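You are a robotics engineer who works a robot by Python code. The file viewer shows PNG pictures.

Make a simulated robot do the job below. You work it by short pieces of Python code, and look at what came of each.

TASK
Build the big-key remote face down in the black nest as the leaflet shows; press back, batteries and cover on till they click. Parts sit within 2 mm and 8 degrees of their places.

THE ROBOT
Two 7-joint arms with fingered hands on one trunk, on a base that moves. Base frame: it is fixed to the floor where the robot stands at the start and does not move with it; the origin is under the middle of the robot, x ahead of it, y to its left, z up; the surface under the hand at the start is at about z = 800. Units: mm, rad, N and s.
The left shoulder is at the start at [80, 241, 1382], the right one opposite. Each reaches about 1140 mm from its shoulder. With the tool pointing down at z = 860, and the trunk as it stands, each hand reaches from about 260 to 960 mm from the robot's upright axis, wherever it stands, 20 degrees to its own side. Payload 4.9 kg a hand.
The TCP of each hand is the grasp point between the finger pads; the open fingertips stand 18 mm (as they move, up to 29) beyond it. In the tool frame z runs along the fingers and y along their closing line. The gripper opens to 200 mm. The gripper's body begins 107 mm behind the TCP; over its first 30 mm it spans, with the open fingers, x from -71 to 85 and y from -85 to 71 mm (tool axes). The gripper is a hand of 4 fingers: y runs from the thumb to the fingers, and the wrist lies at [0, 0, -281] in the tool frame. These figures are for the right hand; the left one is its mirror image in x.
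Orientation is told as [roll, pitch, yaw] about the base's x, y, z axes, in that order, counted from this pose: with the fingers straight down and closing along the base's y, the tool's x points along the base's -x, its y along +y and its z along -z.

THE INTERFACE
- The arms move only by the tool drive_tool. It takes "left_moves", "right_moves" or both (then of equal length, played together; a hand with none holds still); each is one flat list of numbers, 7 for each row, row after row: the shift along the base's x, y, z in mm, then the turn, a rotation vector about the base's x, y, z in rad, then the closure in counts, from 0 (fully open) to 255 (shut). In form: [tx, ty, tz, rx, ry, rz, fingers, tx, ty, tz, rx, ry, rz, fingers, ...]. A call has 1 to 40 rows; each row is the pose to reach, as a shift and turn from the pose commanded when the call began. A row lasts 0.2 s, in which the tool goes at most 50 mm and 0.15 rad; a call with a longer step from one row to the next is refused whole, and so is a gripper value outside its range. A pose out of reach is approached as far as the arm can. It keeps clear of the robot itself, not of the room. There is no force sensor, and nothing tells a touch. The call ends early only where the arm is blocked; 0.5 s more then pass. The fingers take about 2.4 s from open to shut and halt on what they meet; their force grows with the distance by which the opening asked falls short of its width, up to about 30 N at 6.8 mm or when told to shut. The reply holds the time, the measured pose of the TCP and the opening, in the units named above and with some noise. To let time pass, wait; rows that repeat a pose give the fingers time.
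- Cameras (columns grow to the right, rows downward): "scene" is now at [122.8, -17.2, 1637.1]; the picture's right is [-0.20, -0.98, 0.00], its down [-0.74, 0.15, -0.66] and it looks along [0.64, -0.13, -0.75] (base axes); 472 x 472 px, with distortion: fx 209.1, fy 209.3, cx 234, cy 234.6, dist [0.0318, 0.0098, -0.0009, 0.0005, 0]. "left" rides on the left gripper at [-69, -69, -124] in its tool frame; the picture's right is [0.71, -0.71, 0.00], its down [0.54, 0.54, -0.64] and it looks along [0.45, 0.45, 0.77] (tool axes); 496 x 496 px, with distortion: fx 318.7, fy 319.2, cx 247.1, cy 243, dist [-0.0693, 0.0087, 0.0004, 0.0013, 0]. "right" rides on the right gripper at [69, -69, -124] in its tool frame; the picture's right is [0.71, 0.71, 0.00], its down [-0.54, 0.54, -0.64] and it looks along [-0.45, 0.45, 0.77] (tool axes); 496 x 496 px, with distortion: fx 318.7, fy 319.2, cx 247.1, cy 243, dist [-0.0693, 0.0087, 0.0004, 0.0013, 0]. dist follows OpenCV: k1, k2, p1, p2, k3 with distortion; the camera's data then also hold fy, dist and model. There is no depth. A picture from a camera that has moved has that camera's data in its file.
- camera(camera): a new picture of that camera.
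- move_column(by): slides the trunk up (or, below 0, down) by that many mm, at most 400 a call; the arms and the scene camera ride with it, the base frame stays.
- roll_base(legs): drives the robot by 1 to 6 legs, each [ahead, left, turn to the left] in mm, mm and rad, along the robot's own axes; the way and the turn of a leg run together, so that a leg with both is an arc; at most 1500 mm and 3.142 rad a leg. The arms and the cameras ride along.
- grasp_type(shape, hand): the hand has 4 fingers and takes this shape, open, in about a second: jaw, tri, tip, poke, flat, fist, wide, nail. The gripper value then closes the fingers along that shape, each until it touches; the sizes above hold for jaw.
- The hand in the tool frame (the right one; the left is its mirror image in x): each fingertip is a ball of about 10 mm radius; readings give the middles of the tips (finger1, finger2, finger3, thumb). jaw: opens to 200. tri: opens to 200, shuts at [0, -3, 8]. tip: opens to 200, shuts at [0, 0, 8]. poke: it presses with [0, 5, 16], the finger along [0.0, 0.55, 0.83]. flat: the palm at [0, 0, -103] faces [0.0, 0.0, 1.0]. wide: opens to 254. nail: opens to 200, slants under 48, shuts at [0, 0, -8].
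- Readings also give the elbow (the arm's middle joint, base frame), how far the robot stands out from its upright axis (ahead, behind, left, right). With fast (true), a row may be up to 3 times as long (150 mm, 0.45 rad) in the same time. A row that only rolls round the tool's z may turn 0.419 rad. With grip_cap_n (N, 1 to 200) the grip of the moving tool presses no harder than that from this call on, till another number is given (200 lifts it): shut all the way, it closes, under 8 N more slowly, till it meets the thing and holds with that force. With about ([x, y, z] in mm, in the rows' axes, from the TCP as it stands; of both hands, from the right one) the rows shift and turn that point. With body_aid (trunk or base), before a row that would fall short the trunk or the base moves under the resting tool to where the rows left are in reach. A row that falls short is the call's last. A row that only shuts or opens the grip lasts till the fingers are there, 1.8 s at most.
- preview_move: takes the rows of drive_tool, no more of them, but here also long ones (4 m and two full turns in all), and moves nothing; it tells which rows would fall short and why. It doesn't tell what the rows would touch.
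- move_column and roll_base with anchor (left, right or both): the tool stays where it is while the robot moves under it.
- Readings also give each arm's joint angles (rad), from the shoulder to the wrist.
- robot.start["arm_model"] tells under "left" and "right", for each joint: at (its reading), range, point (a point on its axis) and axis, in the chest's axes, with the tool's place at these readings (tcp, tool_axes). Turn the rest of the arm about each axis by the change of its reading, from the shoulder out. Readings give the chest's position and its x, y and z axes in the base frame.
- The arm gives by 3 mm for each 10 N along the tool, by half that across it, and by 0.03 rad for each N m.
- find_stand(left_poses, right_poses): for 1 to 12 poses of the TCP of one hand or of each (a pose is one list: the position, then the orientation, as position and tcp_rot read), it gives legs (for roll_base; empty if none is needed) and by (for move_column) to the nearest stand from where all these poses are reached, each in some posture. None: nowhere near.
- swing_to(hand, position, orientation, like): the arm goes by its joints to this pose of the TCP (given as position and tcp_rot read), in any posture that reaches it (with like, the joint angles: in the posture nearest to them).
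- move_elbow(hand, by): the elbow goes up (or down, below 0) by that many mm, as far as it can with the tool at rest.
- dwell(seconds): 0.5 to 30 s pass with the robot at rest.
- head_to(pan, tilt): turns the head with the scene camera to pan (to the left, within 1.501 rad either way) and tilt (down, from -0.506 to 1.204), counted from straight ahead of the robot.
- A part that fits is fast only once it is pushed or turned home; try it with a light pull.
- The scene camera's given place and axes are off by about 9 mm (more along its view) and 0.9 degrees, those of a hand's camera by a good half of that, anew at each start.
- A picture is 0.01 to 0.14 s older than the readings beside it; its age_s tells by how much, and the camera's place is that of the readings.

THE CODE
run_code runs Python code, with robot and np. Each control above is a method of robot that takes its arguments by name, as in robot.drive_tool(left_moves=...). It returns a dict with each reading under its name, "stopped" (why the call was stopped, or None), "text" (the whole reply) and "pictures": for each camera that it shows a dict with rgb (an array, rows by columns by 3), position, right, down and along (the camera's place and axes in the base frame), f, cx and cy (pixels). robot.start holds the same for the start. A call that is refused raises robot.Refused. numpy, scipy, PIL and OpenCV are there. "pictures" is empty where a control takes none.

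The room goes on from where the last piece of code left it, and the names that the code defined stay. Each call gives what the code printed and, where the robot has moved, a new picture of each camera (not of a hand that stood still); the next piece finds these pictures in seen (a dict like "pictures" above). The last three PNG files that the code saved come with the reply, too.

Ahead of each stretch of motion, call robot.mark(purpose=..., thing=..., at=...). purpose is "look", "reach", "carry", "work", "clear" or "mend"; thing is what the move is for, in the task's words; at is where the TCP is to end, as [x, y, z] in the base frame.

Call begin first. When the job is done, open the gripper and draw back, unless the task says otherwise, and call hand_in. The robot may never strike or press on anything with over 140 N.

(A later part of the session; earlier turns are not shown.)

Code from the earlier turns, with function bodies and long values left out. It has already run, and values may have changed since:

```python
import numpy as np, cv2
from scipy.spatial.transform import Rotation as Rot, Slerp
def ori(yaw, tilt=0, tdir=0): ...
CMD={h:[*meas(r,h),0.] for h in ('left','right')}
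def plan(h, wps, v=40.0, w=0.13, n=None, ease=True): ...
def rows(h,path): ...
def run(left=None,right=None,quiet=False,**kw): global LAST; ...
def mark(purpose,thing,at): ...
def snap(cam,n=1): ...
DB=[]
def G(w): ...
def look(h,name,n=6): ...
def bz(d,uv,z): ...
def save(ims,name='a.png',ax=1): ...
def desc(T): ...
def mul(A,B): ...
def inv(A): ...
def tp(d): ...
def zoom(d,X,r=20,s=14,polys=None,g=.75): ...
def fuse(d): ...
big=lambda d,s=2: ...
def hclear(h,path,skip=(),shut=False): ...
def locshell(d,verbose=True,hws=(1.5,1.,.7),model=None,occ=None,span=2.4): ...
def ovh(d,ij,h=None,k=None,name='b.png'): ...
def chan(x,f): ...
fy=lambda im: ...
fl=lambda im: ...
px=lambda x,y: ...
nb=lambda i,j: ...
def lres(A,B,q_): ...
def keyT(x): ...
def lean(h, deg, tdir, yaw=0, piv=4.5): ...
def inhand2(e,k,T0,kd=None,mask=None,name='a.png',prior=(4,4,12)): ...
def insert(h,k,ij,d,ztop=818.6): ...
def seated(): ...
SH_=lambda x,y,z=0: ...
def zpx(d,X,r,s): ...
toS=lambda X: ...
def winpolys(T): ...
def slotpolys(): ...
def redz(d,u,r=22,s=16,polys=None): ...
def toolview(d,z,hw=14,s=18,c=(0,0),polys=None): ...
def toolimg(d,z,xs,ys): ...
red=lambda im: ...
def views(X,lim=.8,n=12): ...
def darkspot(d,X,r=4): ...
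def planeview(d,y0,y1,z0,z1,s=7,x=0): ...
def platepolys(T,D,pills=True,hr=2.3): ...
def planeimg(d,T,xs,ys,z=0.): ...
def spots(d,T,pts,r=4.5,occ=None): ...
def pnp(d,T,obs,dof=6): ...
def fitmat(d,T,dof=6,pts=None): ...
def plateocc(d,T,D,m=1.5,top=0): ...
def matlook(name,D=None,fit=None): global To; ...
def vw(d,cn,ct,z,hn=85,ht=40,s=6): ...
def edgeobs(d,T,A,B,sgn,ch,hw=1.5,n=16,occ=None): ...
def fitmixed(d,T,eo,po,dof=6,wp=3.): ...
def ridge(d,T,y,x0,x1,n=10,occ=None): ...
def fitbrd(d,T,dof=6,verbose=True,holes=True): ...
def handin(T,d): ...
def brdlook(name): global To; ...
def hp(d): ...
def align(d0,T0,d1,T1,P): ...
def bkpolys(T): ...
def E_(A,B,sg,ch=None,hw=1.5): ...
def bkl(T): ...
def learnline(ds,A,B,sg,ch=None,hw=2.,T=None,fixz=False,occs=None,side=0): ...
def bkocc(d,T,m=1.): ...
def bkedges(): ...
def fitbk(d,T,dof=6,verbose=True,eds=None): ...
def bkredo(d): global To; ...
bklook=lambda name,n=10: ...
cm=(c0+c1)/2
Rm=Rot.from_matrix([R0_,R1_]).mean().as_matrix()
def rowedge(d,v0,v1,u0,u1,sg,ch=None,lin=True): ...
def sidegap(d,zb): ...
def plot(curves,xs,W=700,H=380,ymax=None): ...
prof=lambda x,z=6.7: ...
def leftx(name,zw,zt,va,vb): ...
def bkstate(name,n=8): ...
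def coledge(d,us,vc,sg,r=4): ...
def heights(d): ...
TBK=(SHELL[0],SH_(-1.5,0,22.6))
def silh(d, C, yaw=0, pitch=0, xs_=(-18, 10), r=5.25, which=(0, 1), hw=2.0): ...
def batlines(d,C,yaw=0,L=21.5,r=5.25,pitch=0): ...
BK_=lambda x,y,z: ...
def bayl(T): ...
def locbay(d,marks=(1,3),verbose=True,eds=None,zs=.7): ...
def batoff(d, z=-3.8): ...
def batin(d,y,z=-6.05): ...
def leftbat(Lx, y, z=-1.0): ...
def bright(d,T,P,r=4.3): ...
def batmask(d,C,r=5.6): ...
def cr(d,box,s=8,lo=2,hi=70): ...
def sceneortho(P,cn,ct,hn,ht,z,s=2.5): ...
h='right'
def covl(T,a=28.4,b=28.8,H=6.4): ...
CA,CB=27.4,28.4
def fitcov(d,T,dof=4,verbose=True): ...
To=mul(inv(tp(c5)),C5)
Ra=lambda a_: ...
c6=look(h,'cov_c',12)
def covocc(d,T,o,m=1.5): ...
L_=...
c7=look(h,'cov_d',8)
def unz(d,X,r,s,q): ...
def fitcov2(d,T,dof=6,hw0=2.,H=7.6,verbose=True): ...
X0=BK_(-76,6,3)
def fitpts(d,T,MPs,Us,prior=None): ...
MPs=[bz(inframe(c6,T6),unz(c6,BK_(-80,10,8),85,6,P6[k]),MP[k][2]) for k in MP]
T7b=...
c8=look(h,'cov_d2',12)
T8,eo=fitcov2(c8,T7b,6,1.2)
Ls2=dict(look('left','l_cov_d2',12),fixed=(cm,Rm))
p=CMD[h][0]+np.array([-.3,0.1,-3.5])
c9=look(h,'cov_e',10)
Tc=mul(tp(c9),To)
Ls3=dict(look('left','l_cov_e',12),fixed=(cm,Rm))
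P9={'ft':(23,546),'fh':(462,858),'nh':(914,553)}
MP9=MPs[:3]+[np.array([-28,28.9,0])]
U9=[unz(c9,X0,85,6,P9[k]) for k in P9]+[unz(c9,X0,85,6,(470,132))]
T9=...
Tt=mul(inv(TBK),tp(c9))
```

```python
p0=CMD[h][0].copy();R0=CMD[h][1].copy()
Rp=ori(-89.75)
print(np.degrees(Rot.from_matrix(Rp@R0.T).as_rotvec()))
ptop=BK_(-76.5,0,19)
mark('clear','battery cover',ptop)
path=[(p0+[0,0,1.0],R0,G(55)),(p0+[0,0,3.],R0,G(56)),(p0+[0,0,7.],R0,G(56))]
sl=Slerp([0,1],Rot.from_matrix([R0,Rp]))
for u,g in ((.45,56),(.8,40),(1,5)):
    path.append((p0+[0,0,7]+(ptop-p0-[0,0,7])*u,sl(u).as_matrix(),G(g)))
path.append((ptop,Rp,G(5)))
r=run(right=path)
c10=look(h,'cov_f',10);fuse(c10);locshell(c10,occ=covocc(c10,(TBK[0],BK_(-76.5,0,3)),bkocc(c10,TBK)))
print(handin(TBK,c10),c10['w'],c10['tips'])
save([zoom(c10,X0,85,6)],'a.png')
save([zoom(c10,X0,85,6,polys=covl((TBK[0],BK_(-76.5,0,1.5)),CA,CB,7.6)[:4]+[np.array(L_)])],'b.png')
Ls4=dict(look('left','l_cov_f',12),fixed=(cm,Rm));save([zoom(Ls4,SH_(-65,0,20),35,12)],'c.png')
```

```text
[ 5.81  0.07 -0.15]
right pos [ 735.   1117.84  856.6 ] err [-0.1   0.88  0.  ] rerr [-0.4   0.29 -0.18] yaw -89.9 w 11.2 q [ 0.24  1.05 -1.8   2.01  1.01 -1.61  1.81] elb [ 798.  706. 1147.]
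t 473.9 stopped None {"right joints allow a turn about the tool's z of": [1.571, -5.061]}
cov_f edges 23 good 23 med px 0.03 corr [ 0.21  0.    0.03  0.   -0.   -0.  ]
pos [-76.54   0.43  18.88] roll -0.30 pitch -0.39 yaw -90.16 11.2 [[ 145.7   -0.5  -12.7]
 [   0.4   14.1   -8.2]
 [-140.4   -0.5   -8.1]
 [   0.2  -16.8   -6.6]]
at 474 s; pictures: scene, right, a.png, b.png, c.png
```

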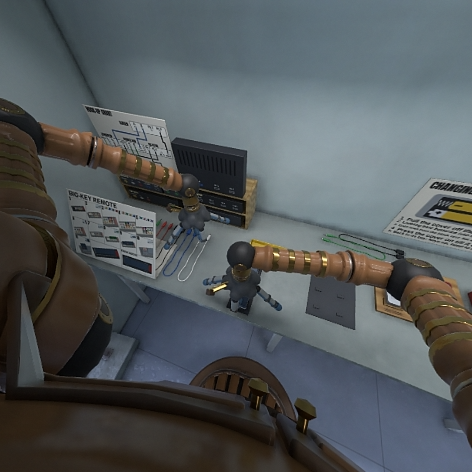

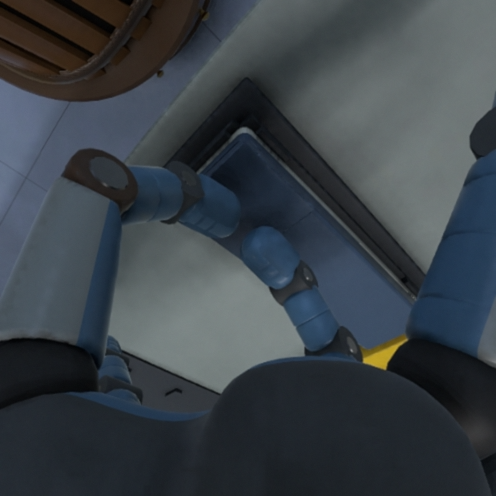

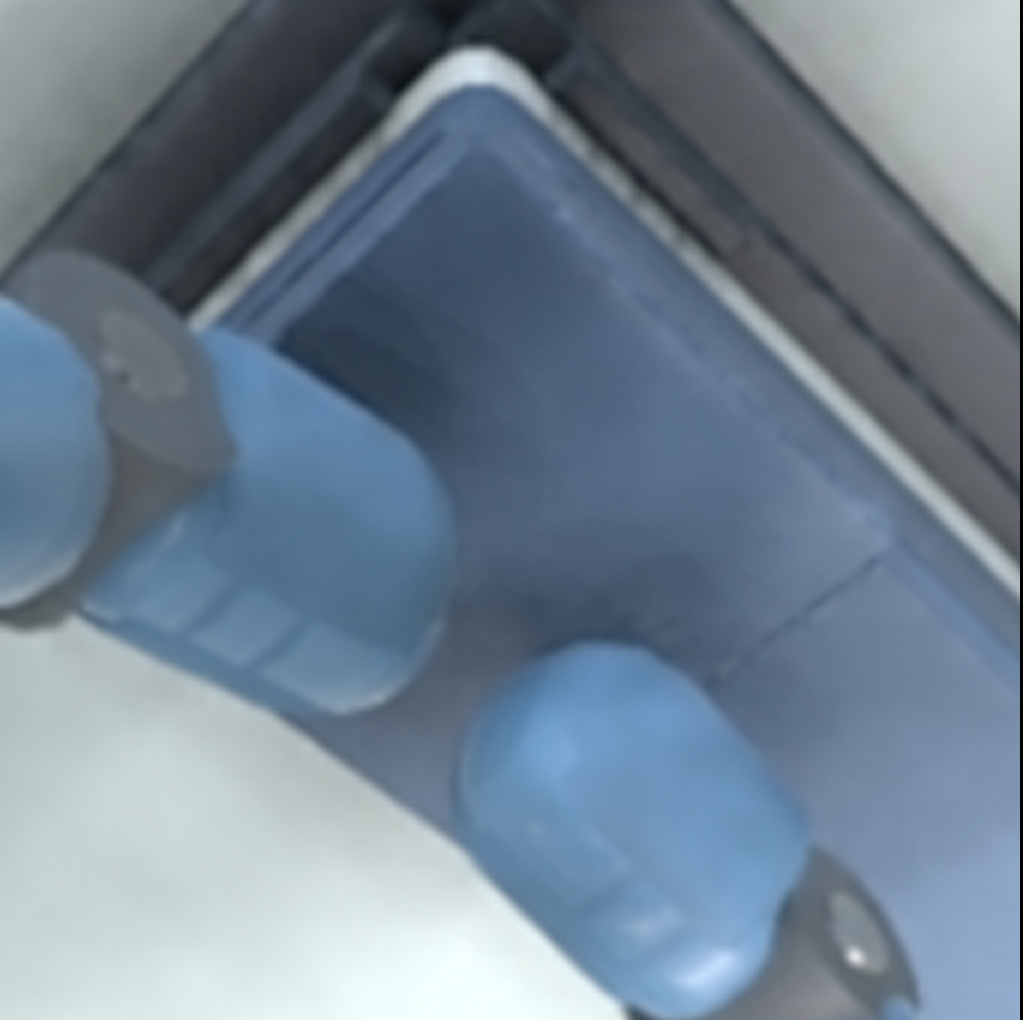

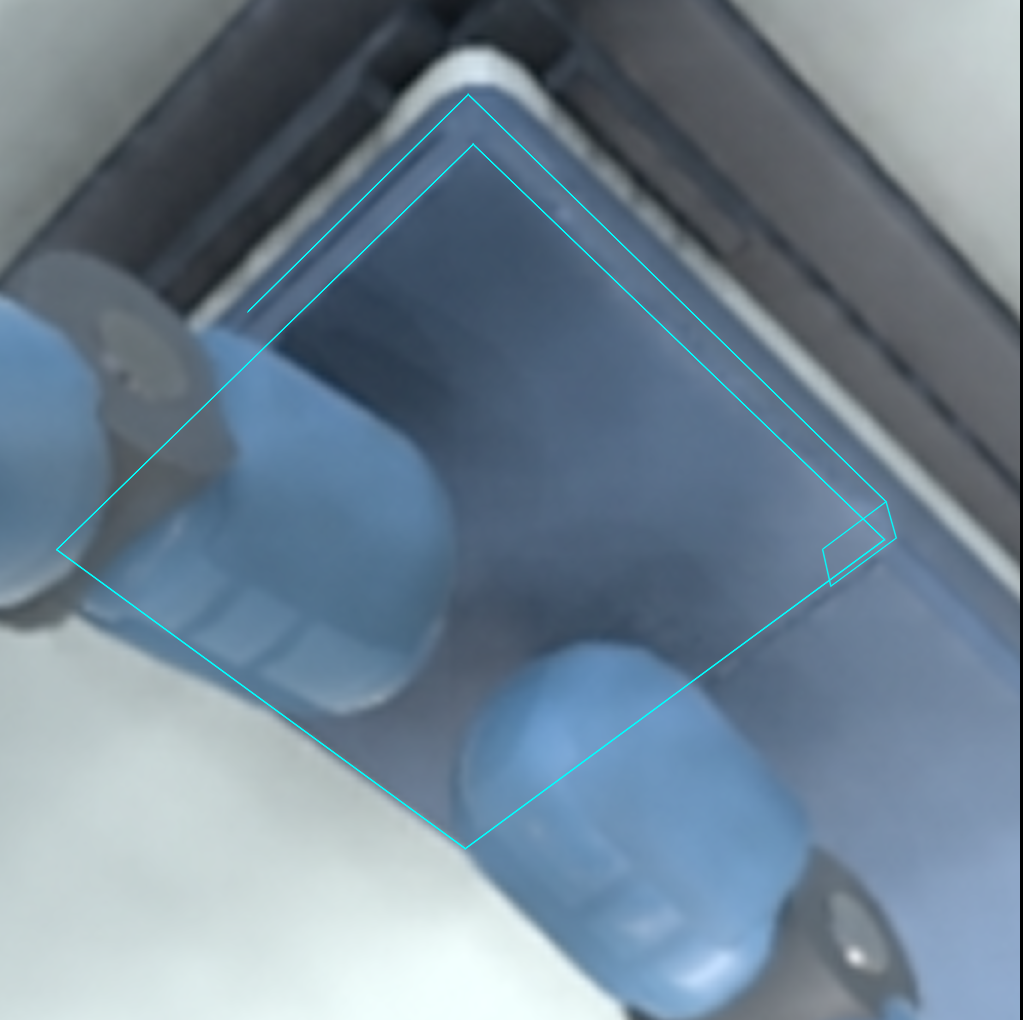

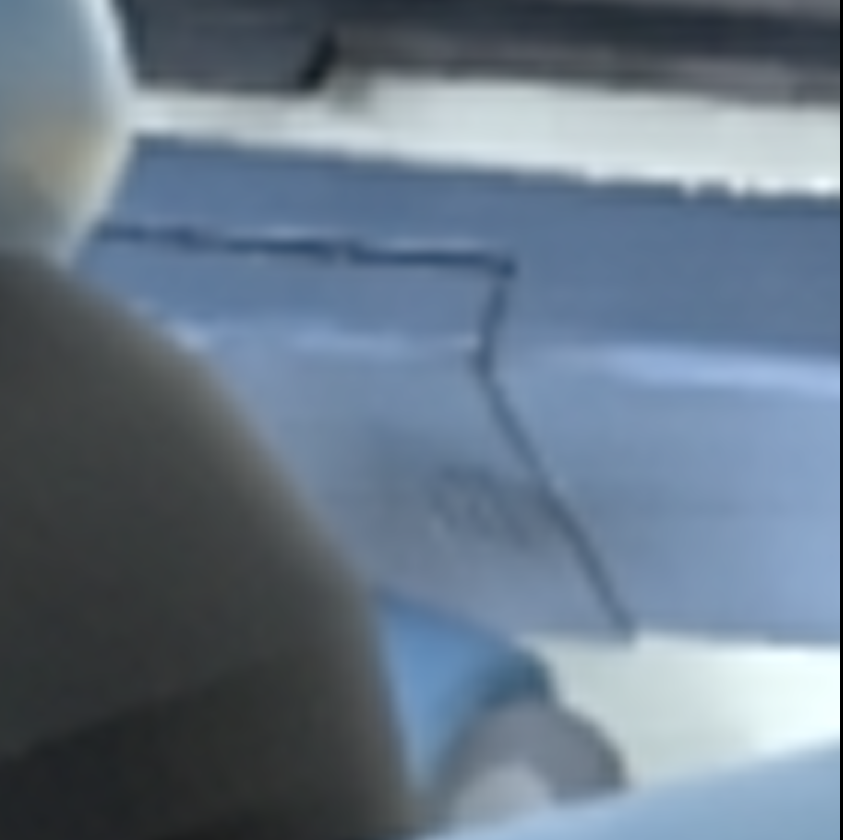

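```python
pp=BK_(-76.5,-.4,-3.0)
mark('work','battery cover',pp)
path=[(BK_(-76.5,-.4,z),Rp,G(5)) for z in (14,9,6,3.5,1.,-1.,-2.4,-3.,-3.)]
r=run(right=path)
c11=look(h,'cov_p',8);fuse(c11)
print(handin(TBK,c11),c11['w'],c11['tips'])
Ls5=dict(look('left','l_cov_p',12),fixed=(cm,Rm));save([zoom(Ls4,SH_(-65,0,20),35,12),zoom(Ls5,SH_(-65,0,20),35,12)],'a.png')
save([zoom(c11,X0,85,6)],'b.png')
print(heights(Ls4),heights(Ls5))
```

```text
right pos [ 735.47 1116.8   838.4 ] err [0.37 0.24 3.8 ] rerr [-0.23  0.34 -0.01] yaw -89.8 w 7.5 q [ 0.25  1.03 -1.82  1.98  0.98 -1.59  1.8 ] elb [ 792.  707. 1139.]
t 476.5 stopped None {"right joints allow a turn about the tool's z of": [1.571, -5.061]}
pos [-76.53   0.58   0.52] roll -0.28 pitch -0.24 yaw -90.10 7.5 [[ 139.     0.1   -7.4]
 [  -0.1    9.9  -11.4]
 [-138.3   -0.2   -6.9]
 [  -0.2  -11.3   -9.8]]
[23.45 24.58 17.81  7.62  8.15] [23.47 24.6  14.92  7.43  8.08]
at 479 s; pictures: scene, right, a.png, b.png
```

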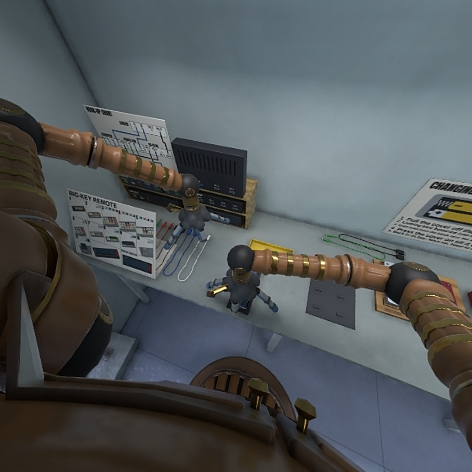

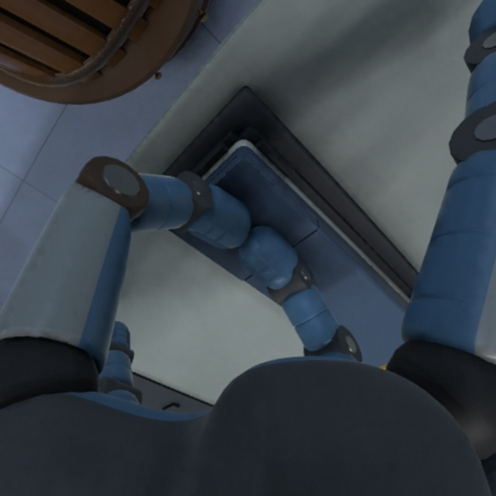

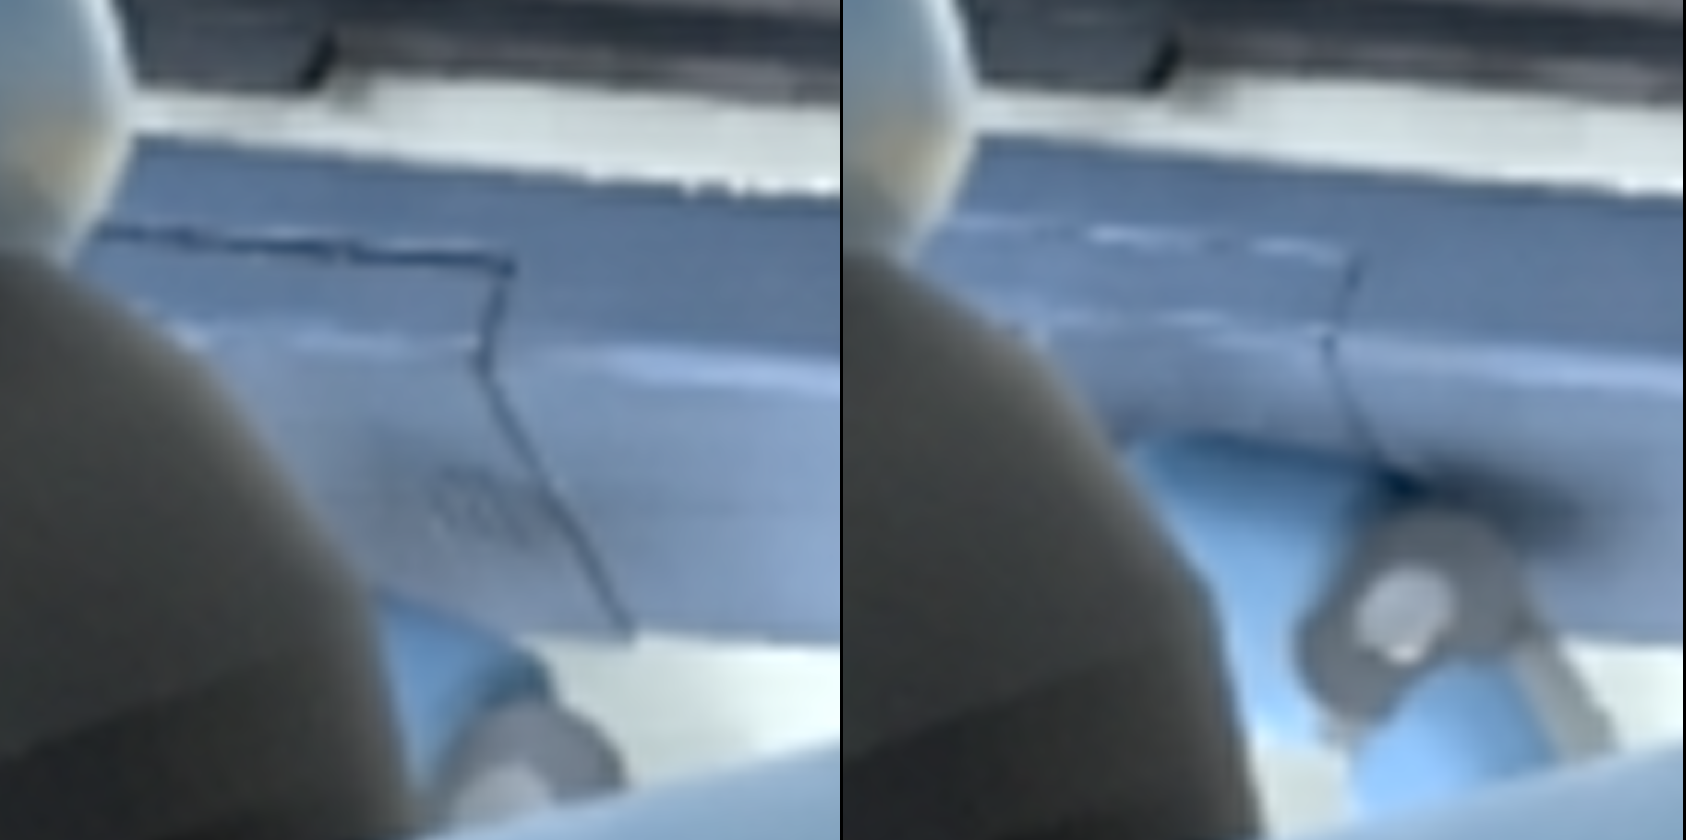

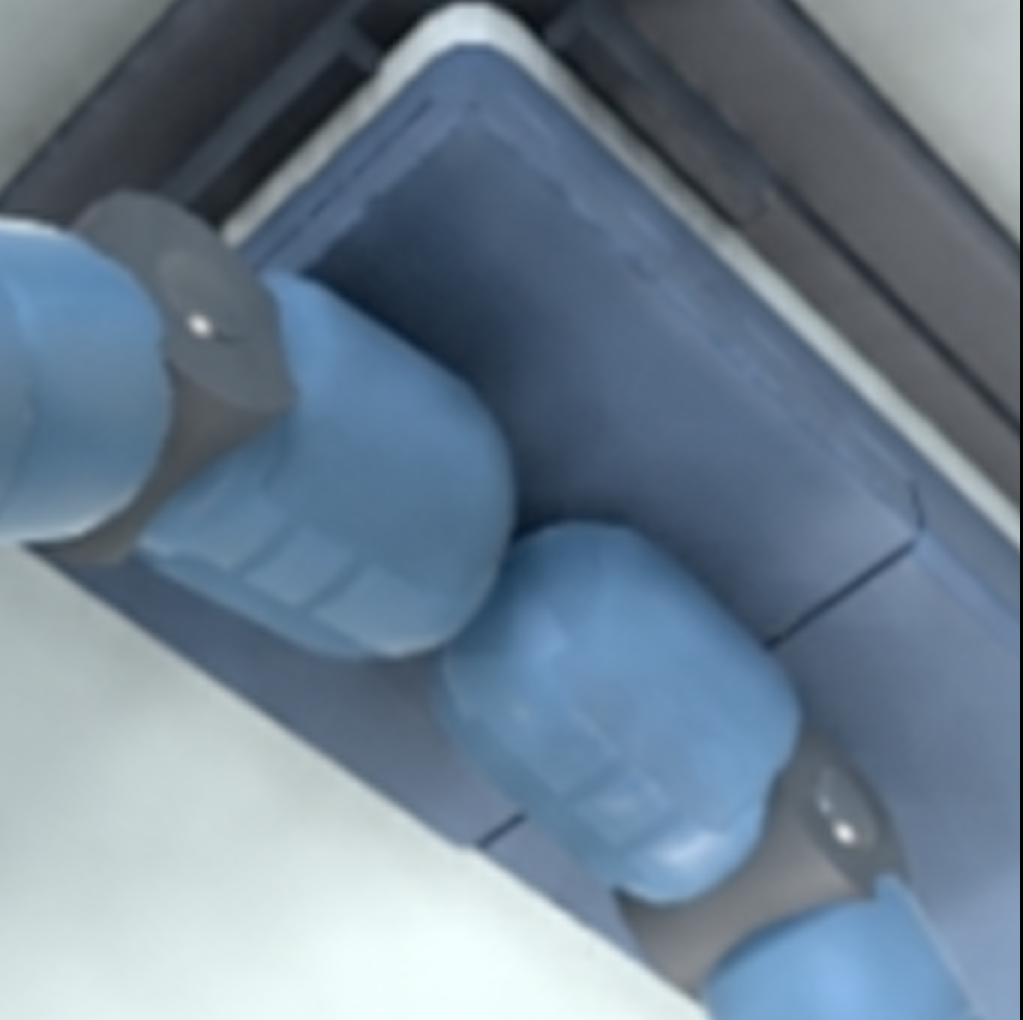

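```python
mark('work','battery cover',BK_(-76.5,-.4,-6.5))
r=run(right=[(BK_(-76.5,-.4,z),Rp,G(5)) for z in (-4.8,-6.5,-6.5)])
print(r['text'][:50] if False else '')
pup=BK_(-76.5,-.4,38)
mark('clear','battery cover',pup)
r=run(right=[(BK_(-76.5,-.4,z),Rp,G(g)) for z,g in ((-3,5),(3,5),(12,5),(23,15),(33,35),(38,48))])
c12=look(h,'cov_up',10);fuse(c12);locshell(c12,occ=covocc(c12,(TBK[0],BK_(-76.5,0,2)),bkocc(c12,TBK)))
print(handin(TBK,c12),c12['w'])
Ls6=dict(look('left','l_cov_up',16),fixed=(cm,Rm));save([zoom(Ls4,SH_(-65,0,20),35,12),zoom(Ls6,SH_(-65,0,20),35,12)],'a.png')
save([zoom(c12,X0,85,6)],'b.png')
save([zoom(Ls6,SH_(0,0,15),90,6)],'c.png')
print(heights(Ls4),heights(Ls5),heights(Ls6))
```

```text
right pos [ 734.87 1116.43  838.8 ] err [-0.23 -0.13  7.7 ] rerr [-0.12  0.34 -0.01] yaw -89.8 w 8.2 q [ 0.25  1.03 -1.82  1.98  0.98 -1.59  1.8 ] elb [ 794.  706. 1138.]
t 479.7 stopped None {"right joints allow a turn about the tool's z of": [1.745, -5.236]}

right pos [ 734.56 1116.95  877.7 ] err [-0.54  0.39  2.1 ] rerr [-0.46  0.29 -0.18] yaw -89.9 w 46.3 q [ 0.24  1.07 -1.77  2.03  1.04 -1.64  1.83] elb [ 801.  709. 1154.]
t 481.5 stopped None {"right joints allow a turn about the tool's z of": [1.396, -5.061]}
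cov_up edges 30 good 29 med px 0.04 corr [-0.09 -0.27  0.04 -0.01 -0.01 -0.04]
pos [-76.24   0.33  38.8 ] roll -0.22 pitch -0.40 yaw -90.16 46.3
[23.45 24.58 17.81  7.62  8.15] [23.47 24.6  14.92  7.43  8.08] [23.31 24.44 14.95  7.41  8.01]
at 481 s; pictures: scene, right, a.png, b.png, c.png
```

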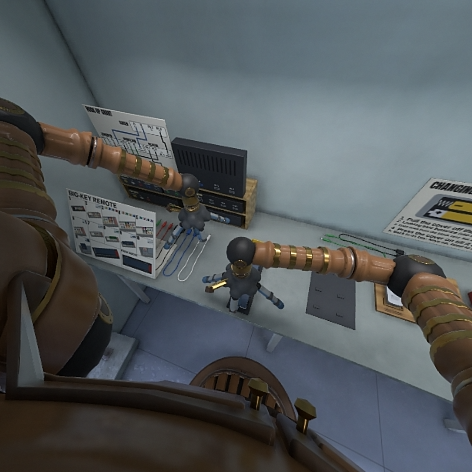

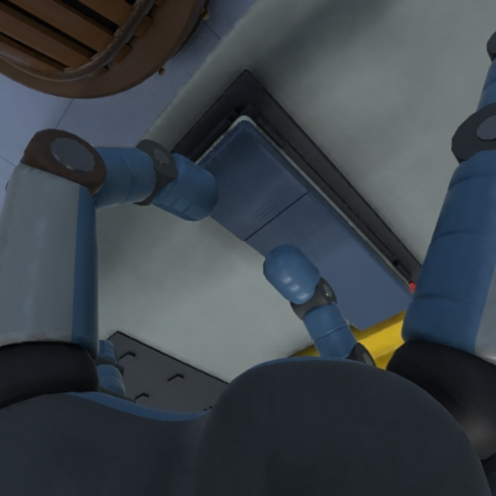

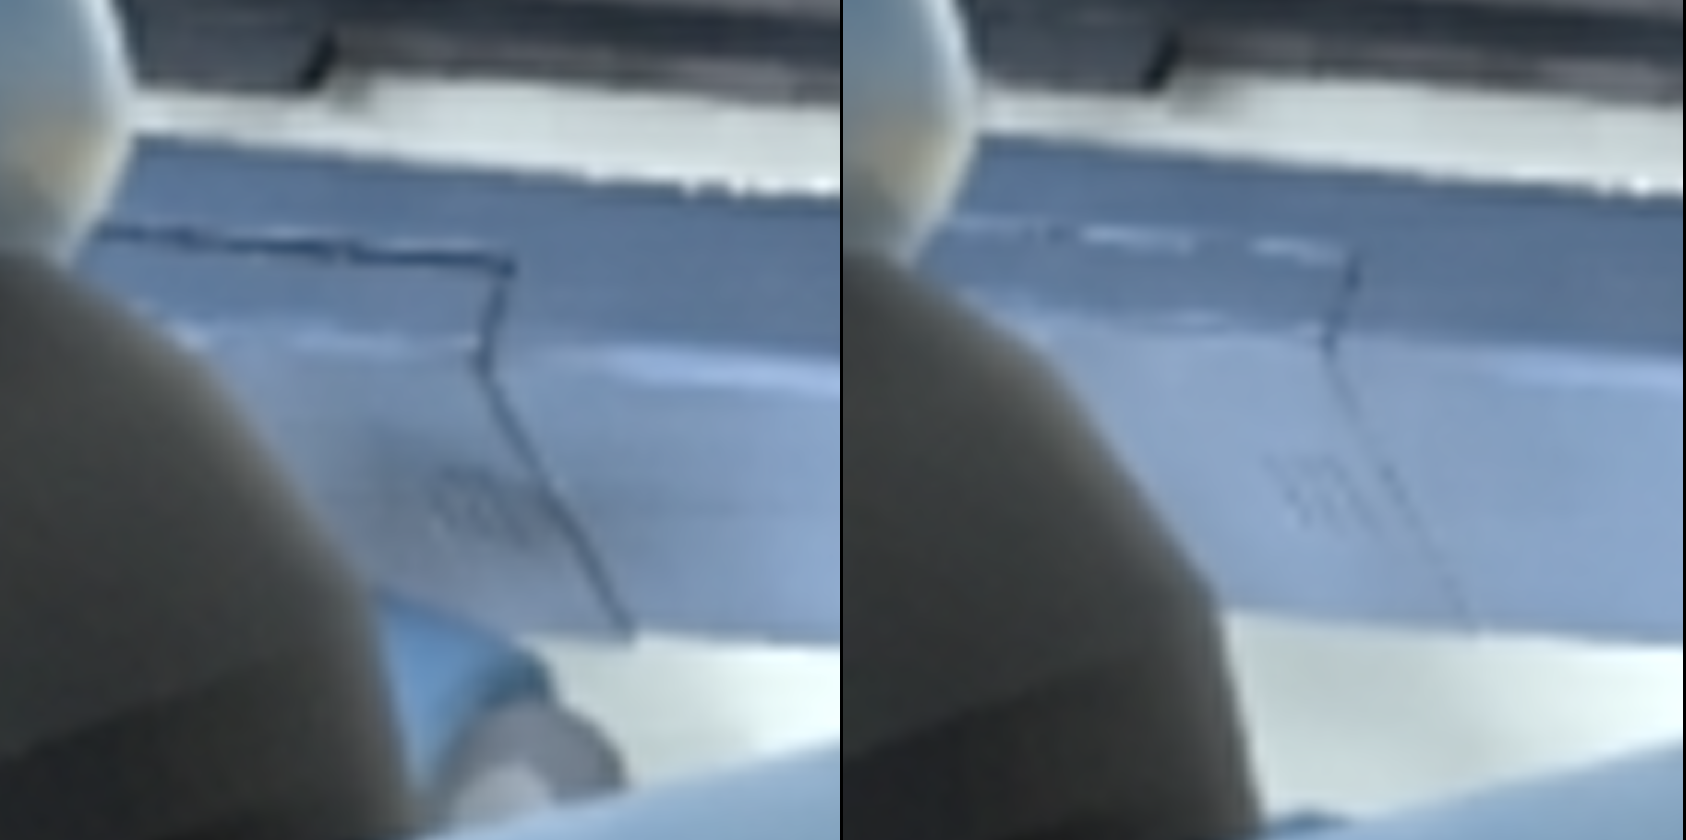

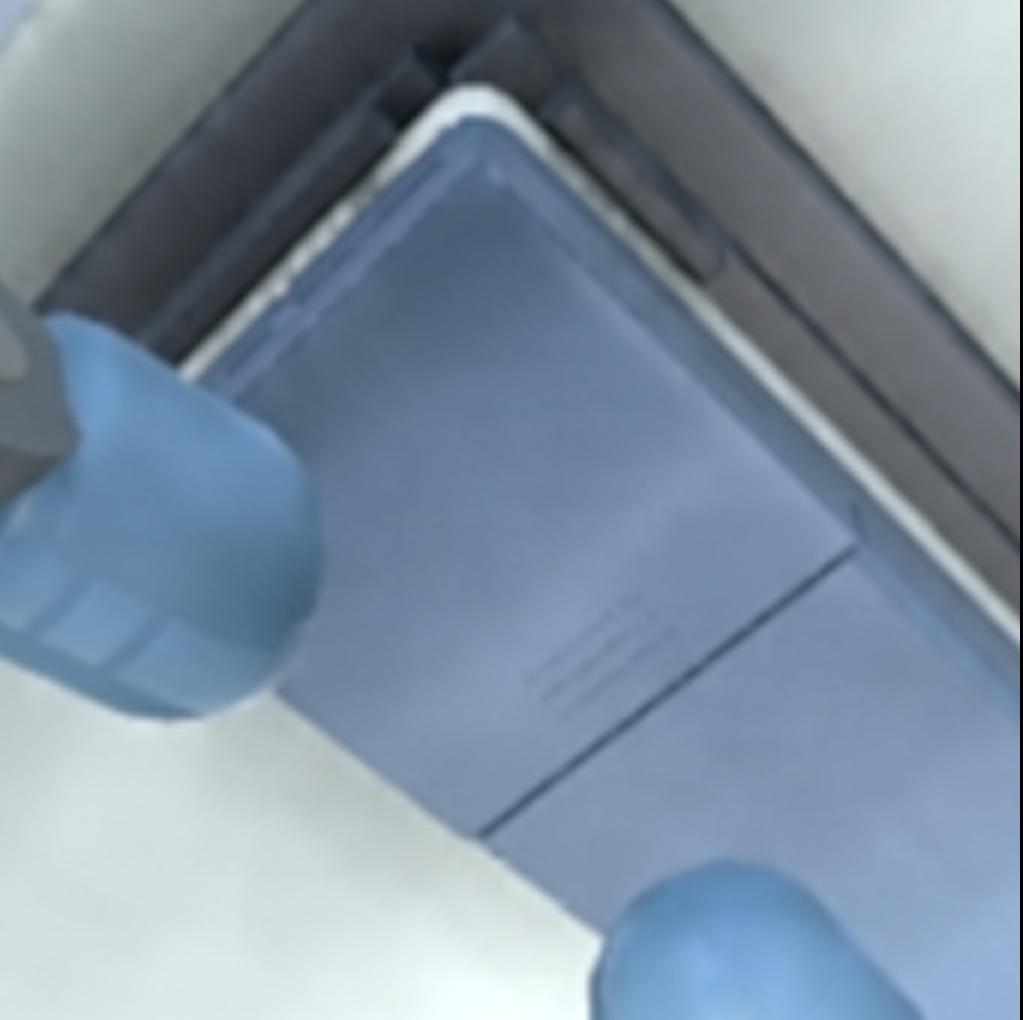

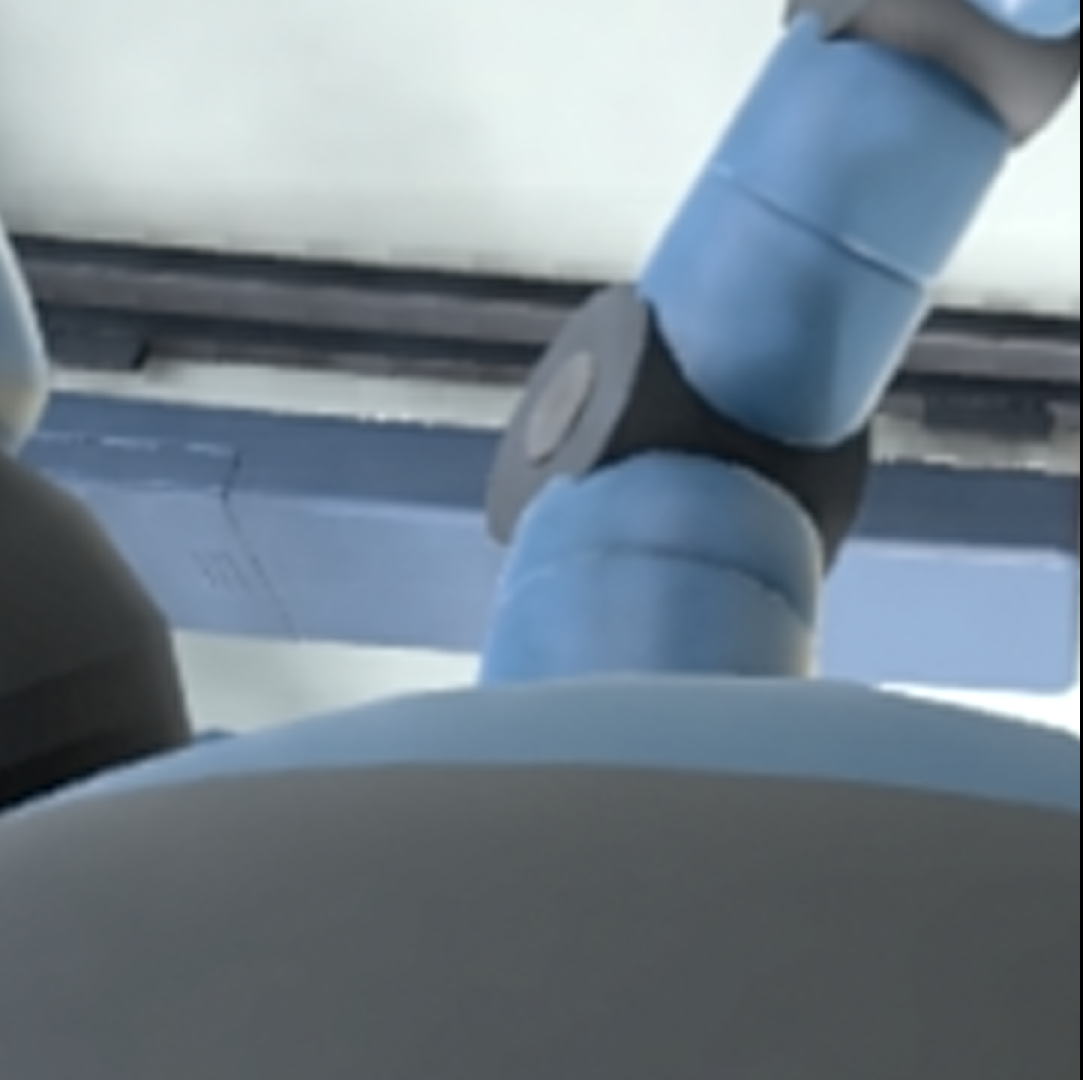

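```python
save([big(c12,2)],'a.png')
print(bz(c12,np.array([411.,287.]),805),bz(c12,np.array([411.,287.]),815))
names=[d['name'] for d in DB] if isinstance(DB,list) else list(DB)
print(names[:40])
save([big(Ls6,2)],'b.png')
sc=snap('scene',6) if True else None
print(type(sc), sc.keys() if isinstance(sc,dict) else '')
im=np.asarray(sc['rgb'],np.float32);im=cv2.resize(im[150:400,50:472],None,fx=3,fy=3,interpolation=cv2.INTER_CUBIC)
save([(np.clip(im/np.percentile(im,99.5),0,1)**.8*255).astype(np.uint8)],'c.png')
```

```text
[ 937.63 1142.8   805.  ] [ 924.36 1145.15  815.  ]
['r_hi', 'r_shell_hi', 'l_hi', 'r_shell', 'l_wait', 'r_start', 'r_p1', 'r_p2', 'l_p1', 'l_p2', 'r_sh2', 'r_sh3', 'r_sh4', 'r_sh5', 'r_sh6', 'r_sh7', 'r_sh8', 'r_sh9', 'r_sh10', 'r_sh11', 'r_sh12', 'r_sh13', 'r_sh14', 'r_sh15', 'r_sh16', 'r_sh17', 'r_sh18', 'r_n1', 'l_n1', 'r_n2', 'l_n2', 'r_n3', 'r_red1', 'l_n4', 'r_red2', 'r_red3', 'r_red4', 'l_red4', 'r_red5', 'l_red5']
<class 'dict'> dict_keys(['position', 'right', 'down', 'along', 'f', 'cx', 'cy', 'fy', 'dist', 'model', 'age_s', 'rgb', 'all'])
at 481 s; pictures: a.png, b.png, c.png
```

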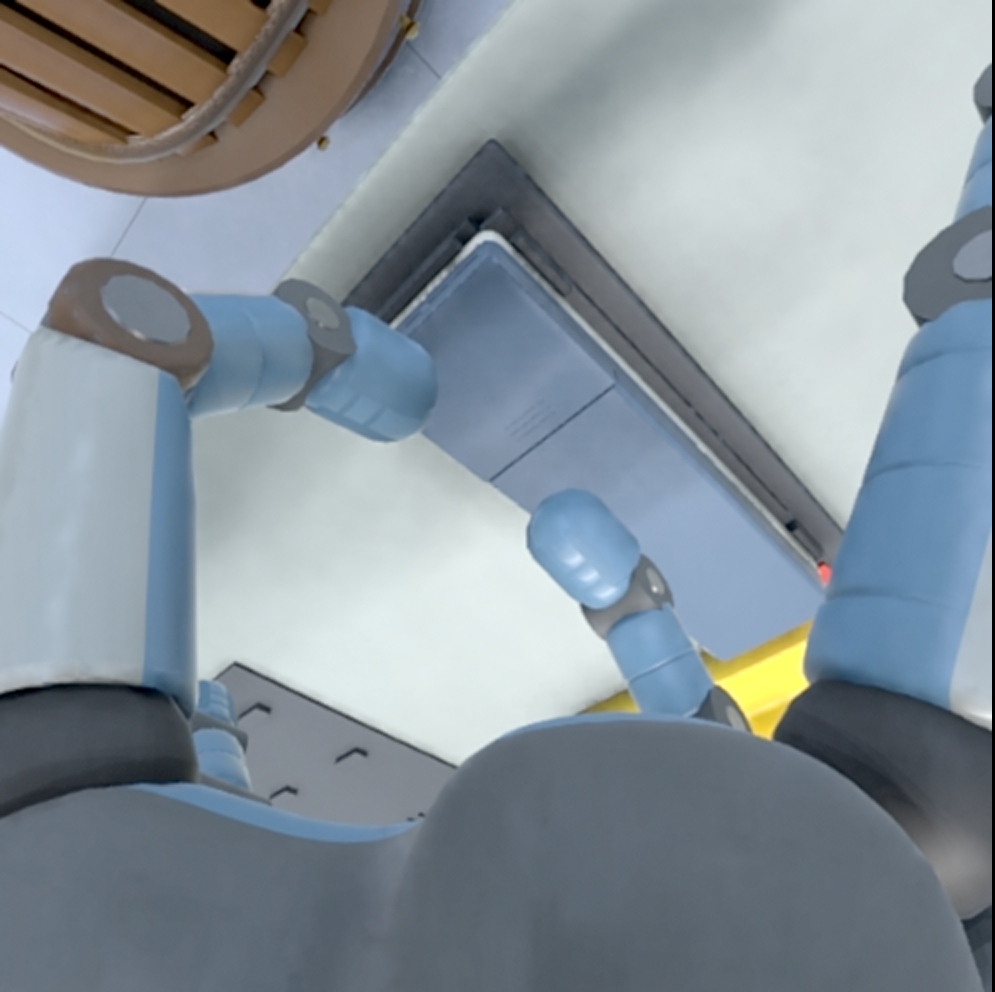

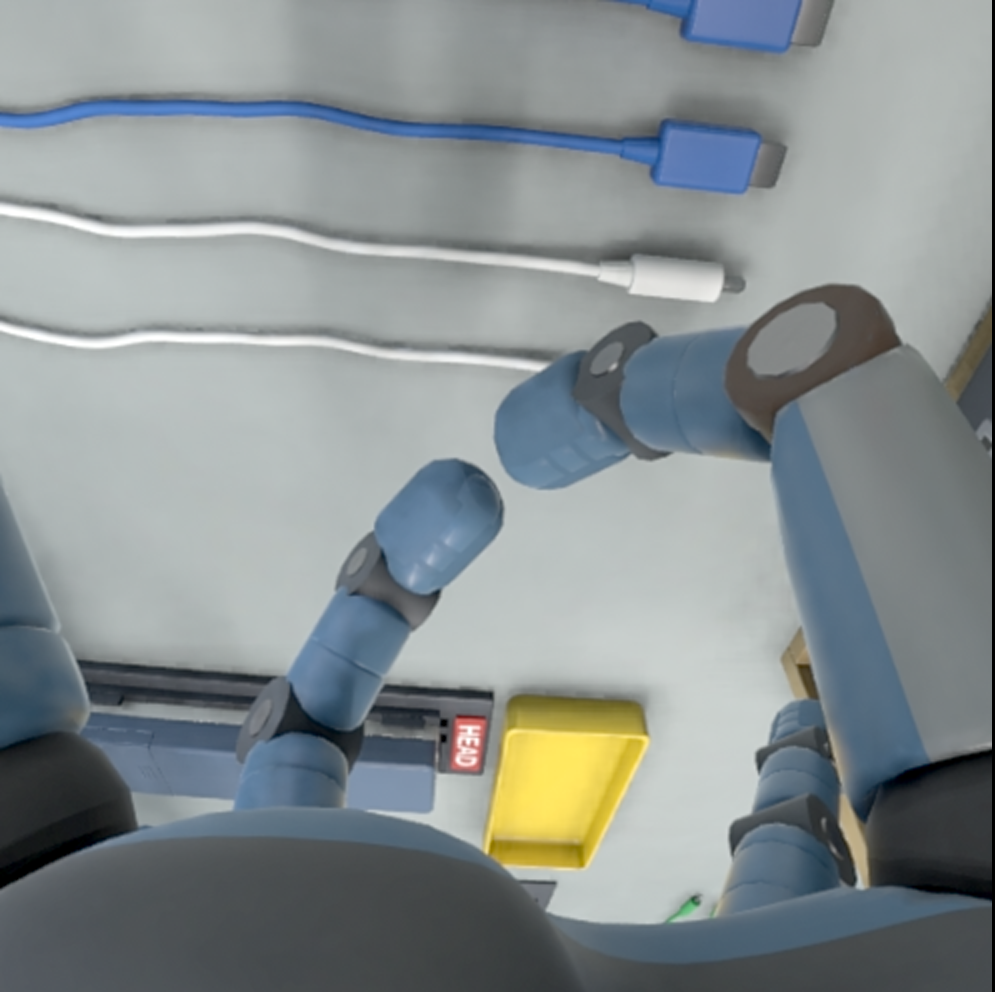

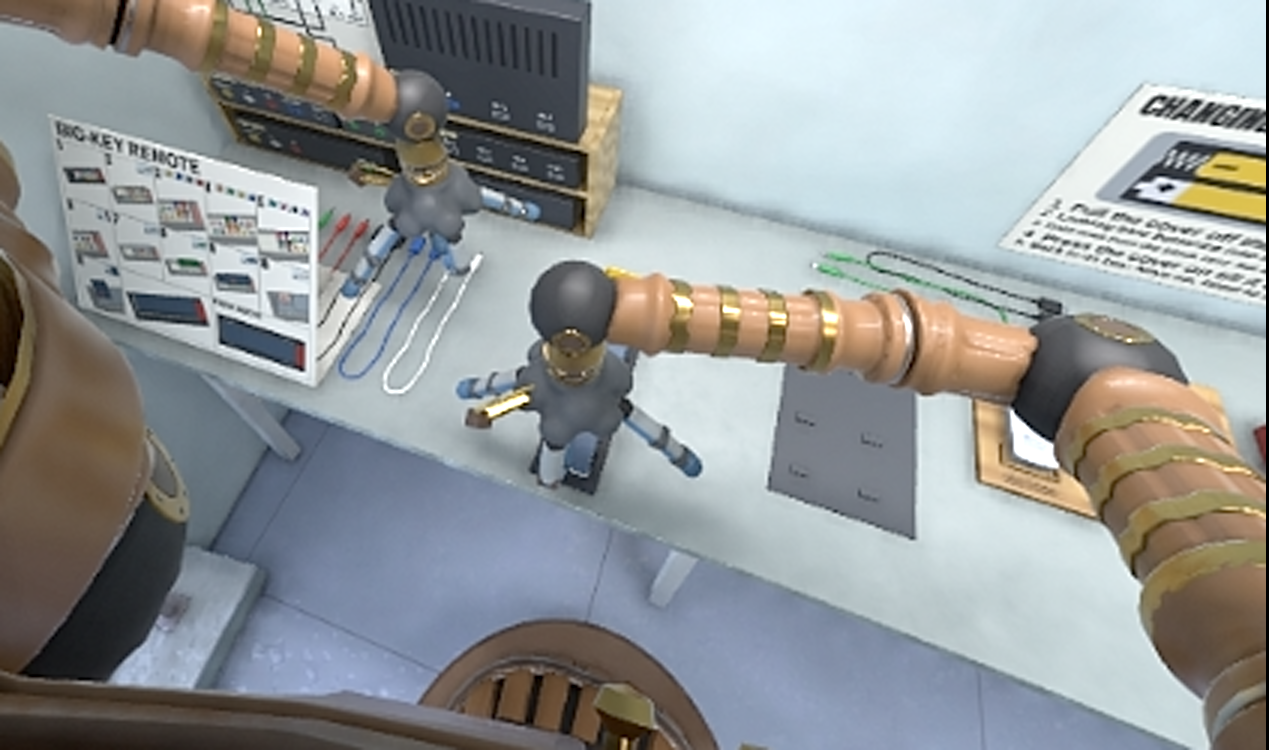

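```python
pr_=np.array([735.,960,990]);pl_=np.array([905.,1378,945])
Pr=plan('right',[(CMD['right'][0]+[0,-15,45],None,G(90)),(pr_,None,G(200))],v=32)
Pl=plan('left',[(pl_,None,G(200))],n=len(Pr))
pv=robot.preview_move(left_moves=rows('left',Pl),right_moves=rows('right',Pr));print(pv['text'][:600])
try: print(hclear('left',Pl),hclear('right',Pr))
except Exception as e: print(e)
print(len(Pr))
```

```text
every row is in reach
left fingertips at the last pose, as now bent (base frame): [[1550.0, 620.0, 960.0], [1563.0, 474.0, 955.0], [1602.0, 333.0, 960.0], [1589.0, 479.0, 955.0]]
right fingertips at the last pose, as now bent (base frame): [[1271.0, 375.0, 1001.0], [1203.0, 245.0, 998.0], [1086.0, 153.0, 1004.0], [1155.0, 286.0, 999.0]]
{'shelf': (40.9, 0), 'leaf': (8.0, 6)} {}
8
at 481 s; pictures: scene
```

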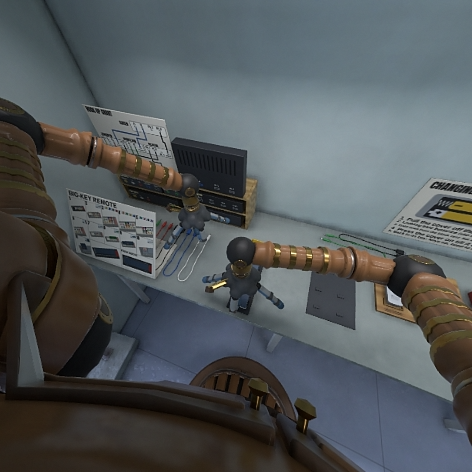

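```python
print('now',hclear('left',[tuple(CMD['left'])]))
for q in ([930,1385,940],[925,1345,945],[915,1330,945],[910,1310,950],[925,1360,930]):
    for g in (100,200):
        print(q,g,hclear('left',plan('left',[(np.array(q,float),None,G(g))],n=8)))
```

```text
now {'shelf': (39.2, 0), 'leaf': (43.4, 0)}
[930, 1385, 940] 100 {'shelf': (39.2, 7), 'tv': (56.1, 7), 'leaf': (14.4, 7)}
[930, 1385, 940] 200 {'shelf': (39.2, 7), 'tv': (56.1, 7), 'leaf': (14.4, 7)}
[925, 1345, 945] 100 {'shelf': (39.5, 0), 'tv': (58.3, 7), 'leaf': (36.5, 3)}
[925, 1345, 945] 200 {'shelf': (39.5, 0), 'tv': (58.3, 7), 'leaf': (36.5, 3)}
[915, 1330, 945] 100 {'shelf': (40.2, 0), 'leaf': (37.9, 2)}
[915, 1330, 945] 200 {'shelf': (40.2, 0), 'leaf': (37.9, 2)}
[910, 1310, 950] 100 {'shelf': (40.6, 0), 'leaf': (39.8, 1)}
[910, 1310, 950] 200 {'shelf': (40.6, 0), 'leaf': (39.8, 1)}
[925, 1360, 930] 100 {'shelf': (39.5, 0), 'leaf': (32.7, 5)}
[925, 1360, 930] 200 {'shelf': (39.5, 0), 'leaf': (32.7, 5)}
at 481 s; pictures: none, as the robot has not moved
```

```python
pl_=np.array([922.,1342,945])
Pl=plan('left',[(pl_,None,G(200))],n=len(Pr));print(hclear('left',Pl))
mark('clear','big-key remote',pr_)
r=run(left=Pl,right=Pr,grip_cap_n=200)
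ce=look('right','end_r',8);Le=look('left','end_l',8)
save([big(ce,2)],'a.png');save([big(Le,2)],'b.png')
sc=snap('scene',8);im=np.asarray(sc['rgb'],np.float32);im=cv2.resize(im[170:370,130:400],None,fx=4,fy=4,interpolation=cv2.INTER_CUBIC)
save([(np.clip(im/np.percentile(im,99.5),0,1)**.8*255).astype(np.uint8)],'c.png')
```

```text
{'shelf': (39.7, 0), 'leaf': (36.7, 3)}
left pos [ 920.64 1342.92  946.3 ] err [-1.36  0.92  1.3 ] rerr [-0.09  0.52  0.17] yaw 140.2 w 158.6 q [ 0.99  1.82 -2.13  2.    1.58 -0.96 -1.33] elb [ 685. 1590. 1467.]
right pos [735.18 959.22 991.4 ] err [ 0.18 -0.78  1.4 ] rerr [-0.29  0.29 -0.13] yaw -89.9 w 186.5 q [ 0.61  1.26 -1.73  2.41  1.25 -1.7   1.8 ] elb [ 788.  548. 1236.]
t 484.2 stopped None {"left joints allow a turn about the tool's z of": [1.571, -4.363], "right joints allow a turn about the tool's z of": [1.222, -4.887]}
at 485 s; pictures: scene, right, left, a.png, b.png, c.png
```

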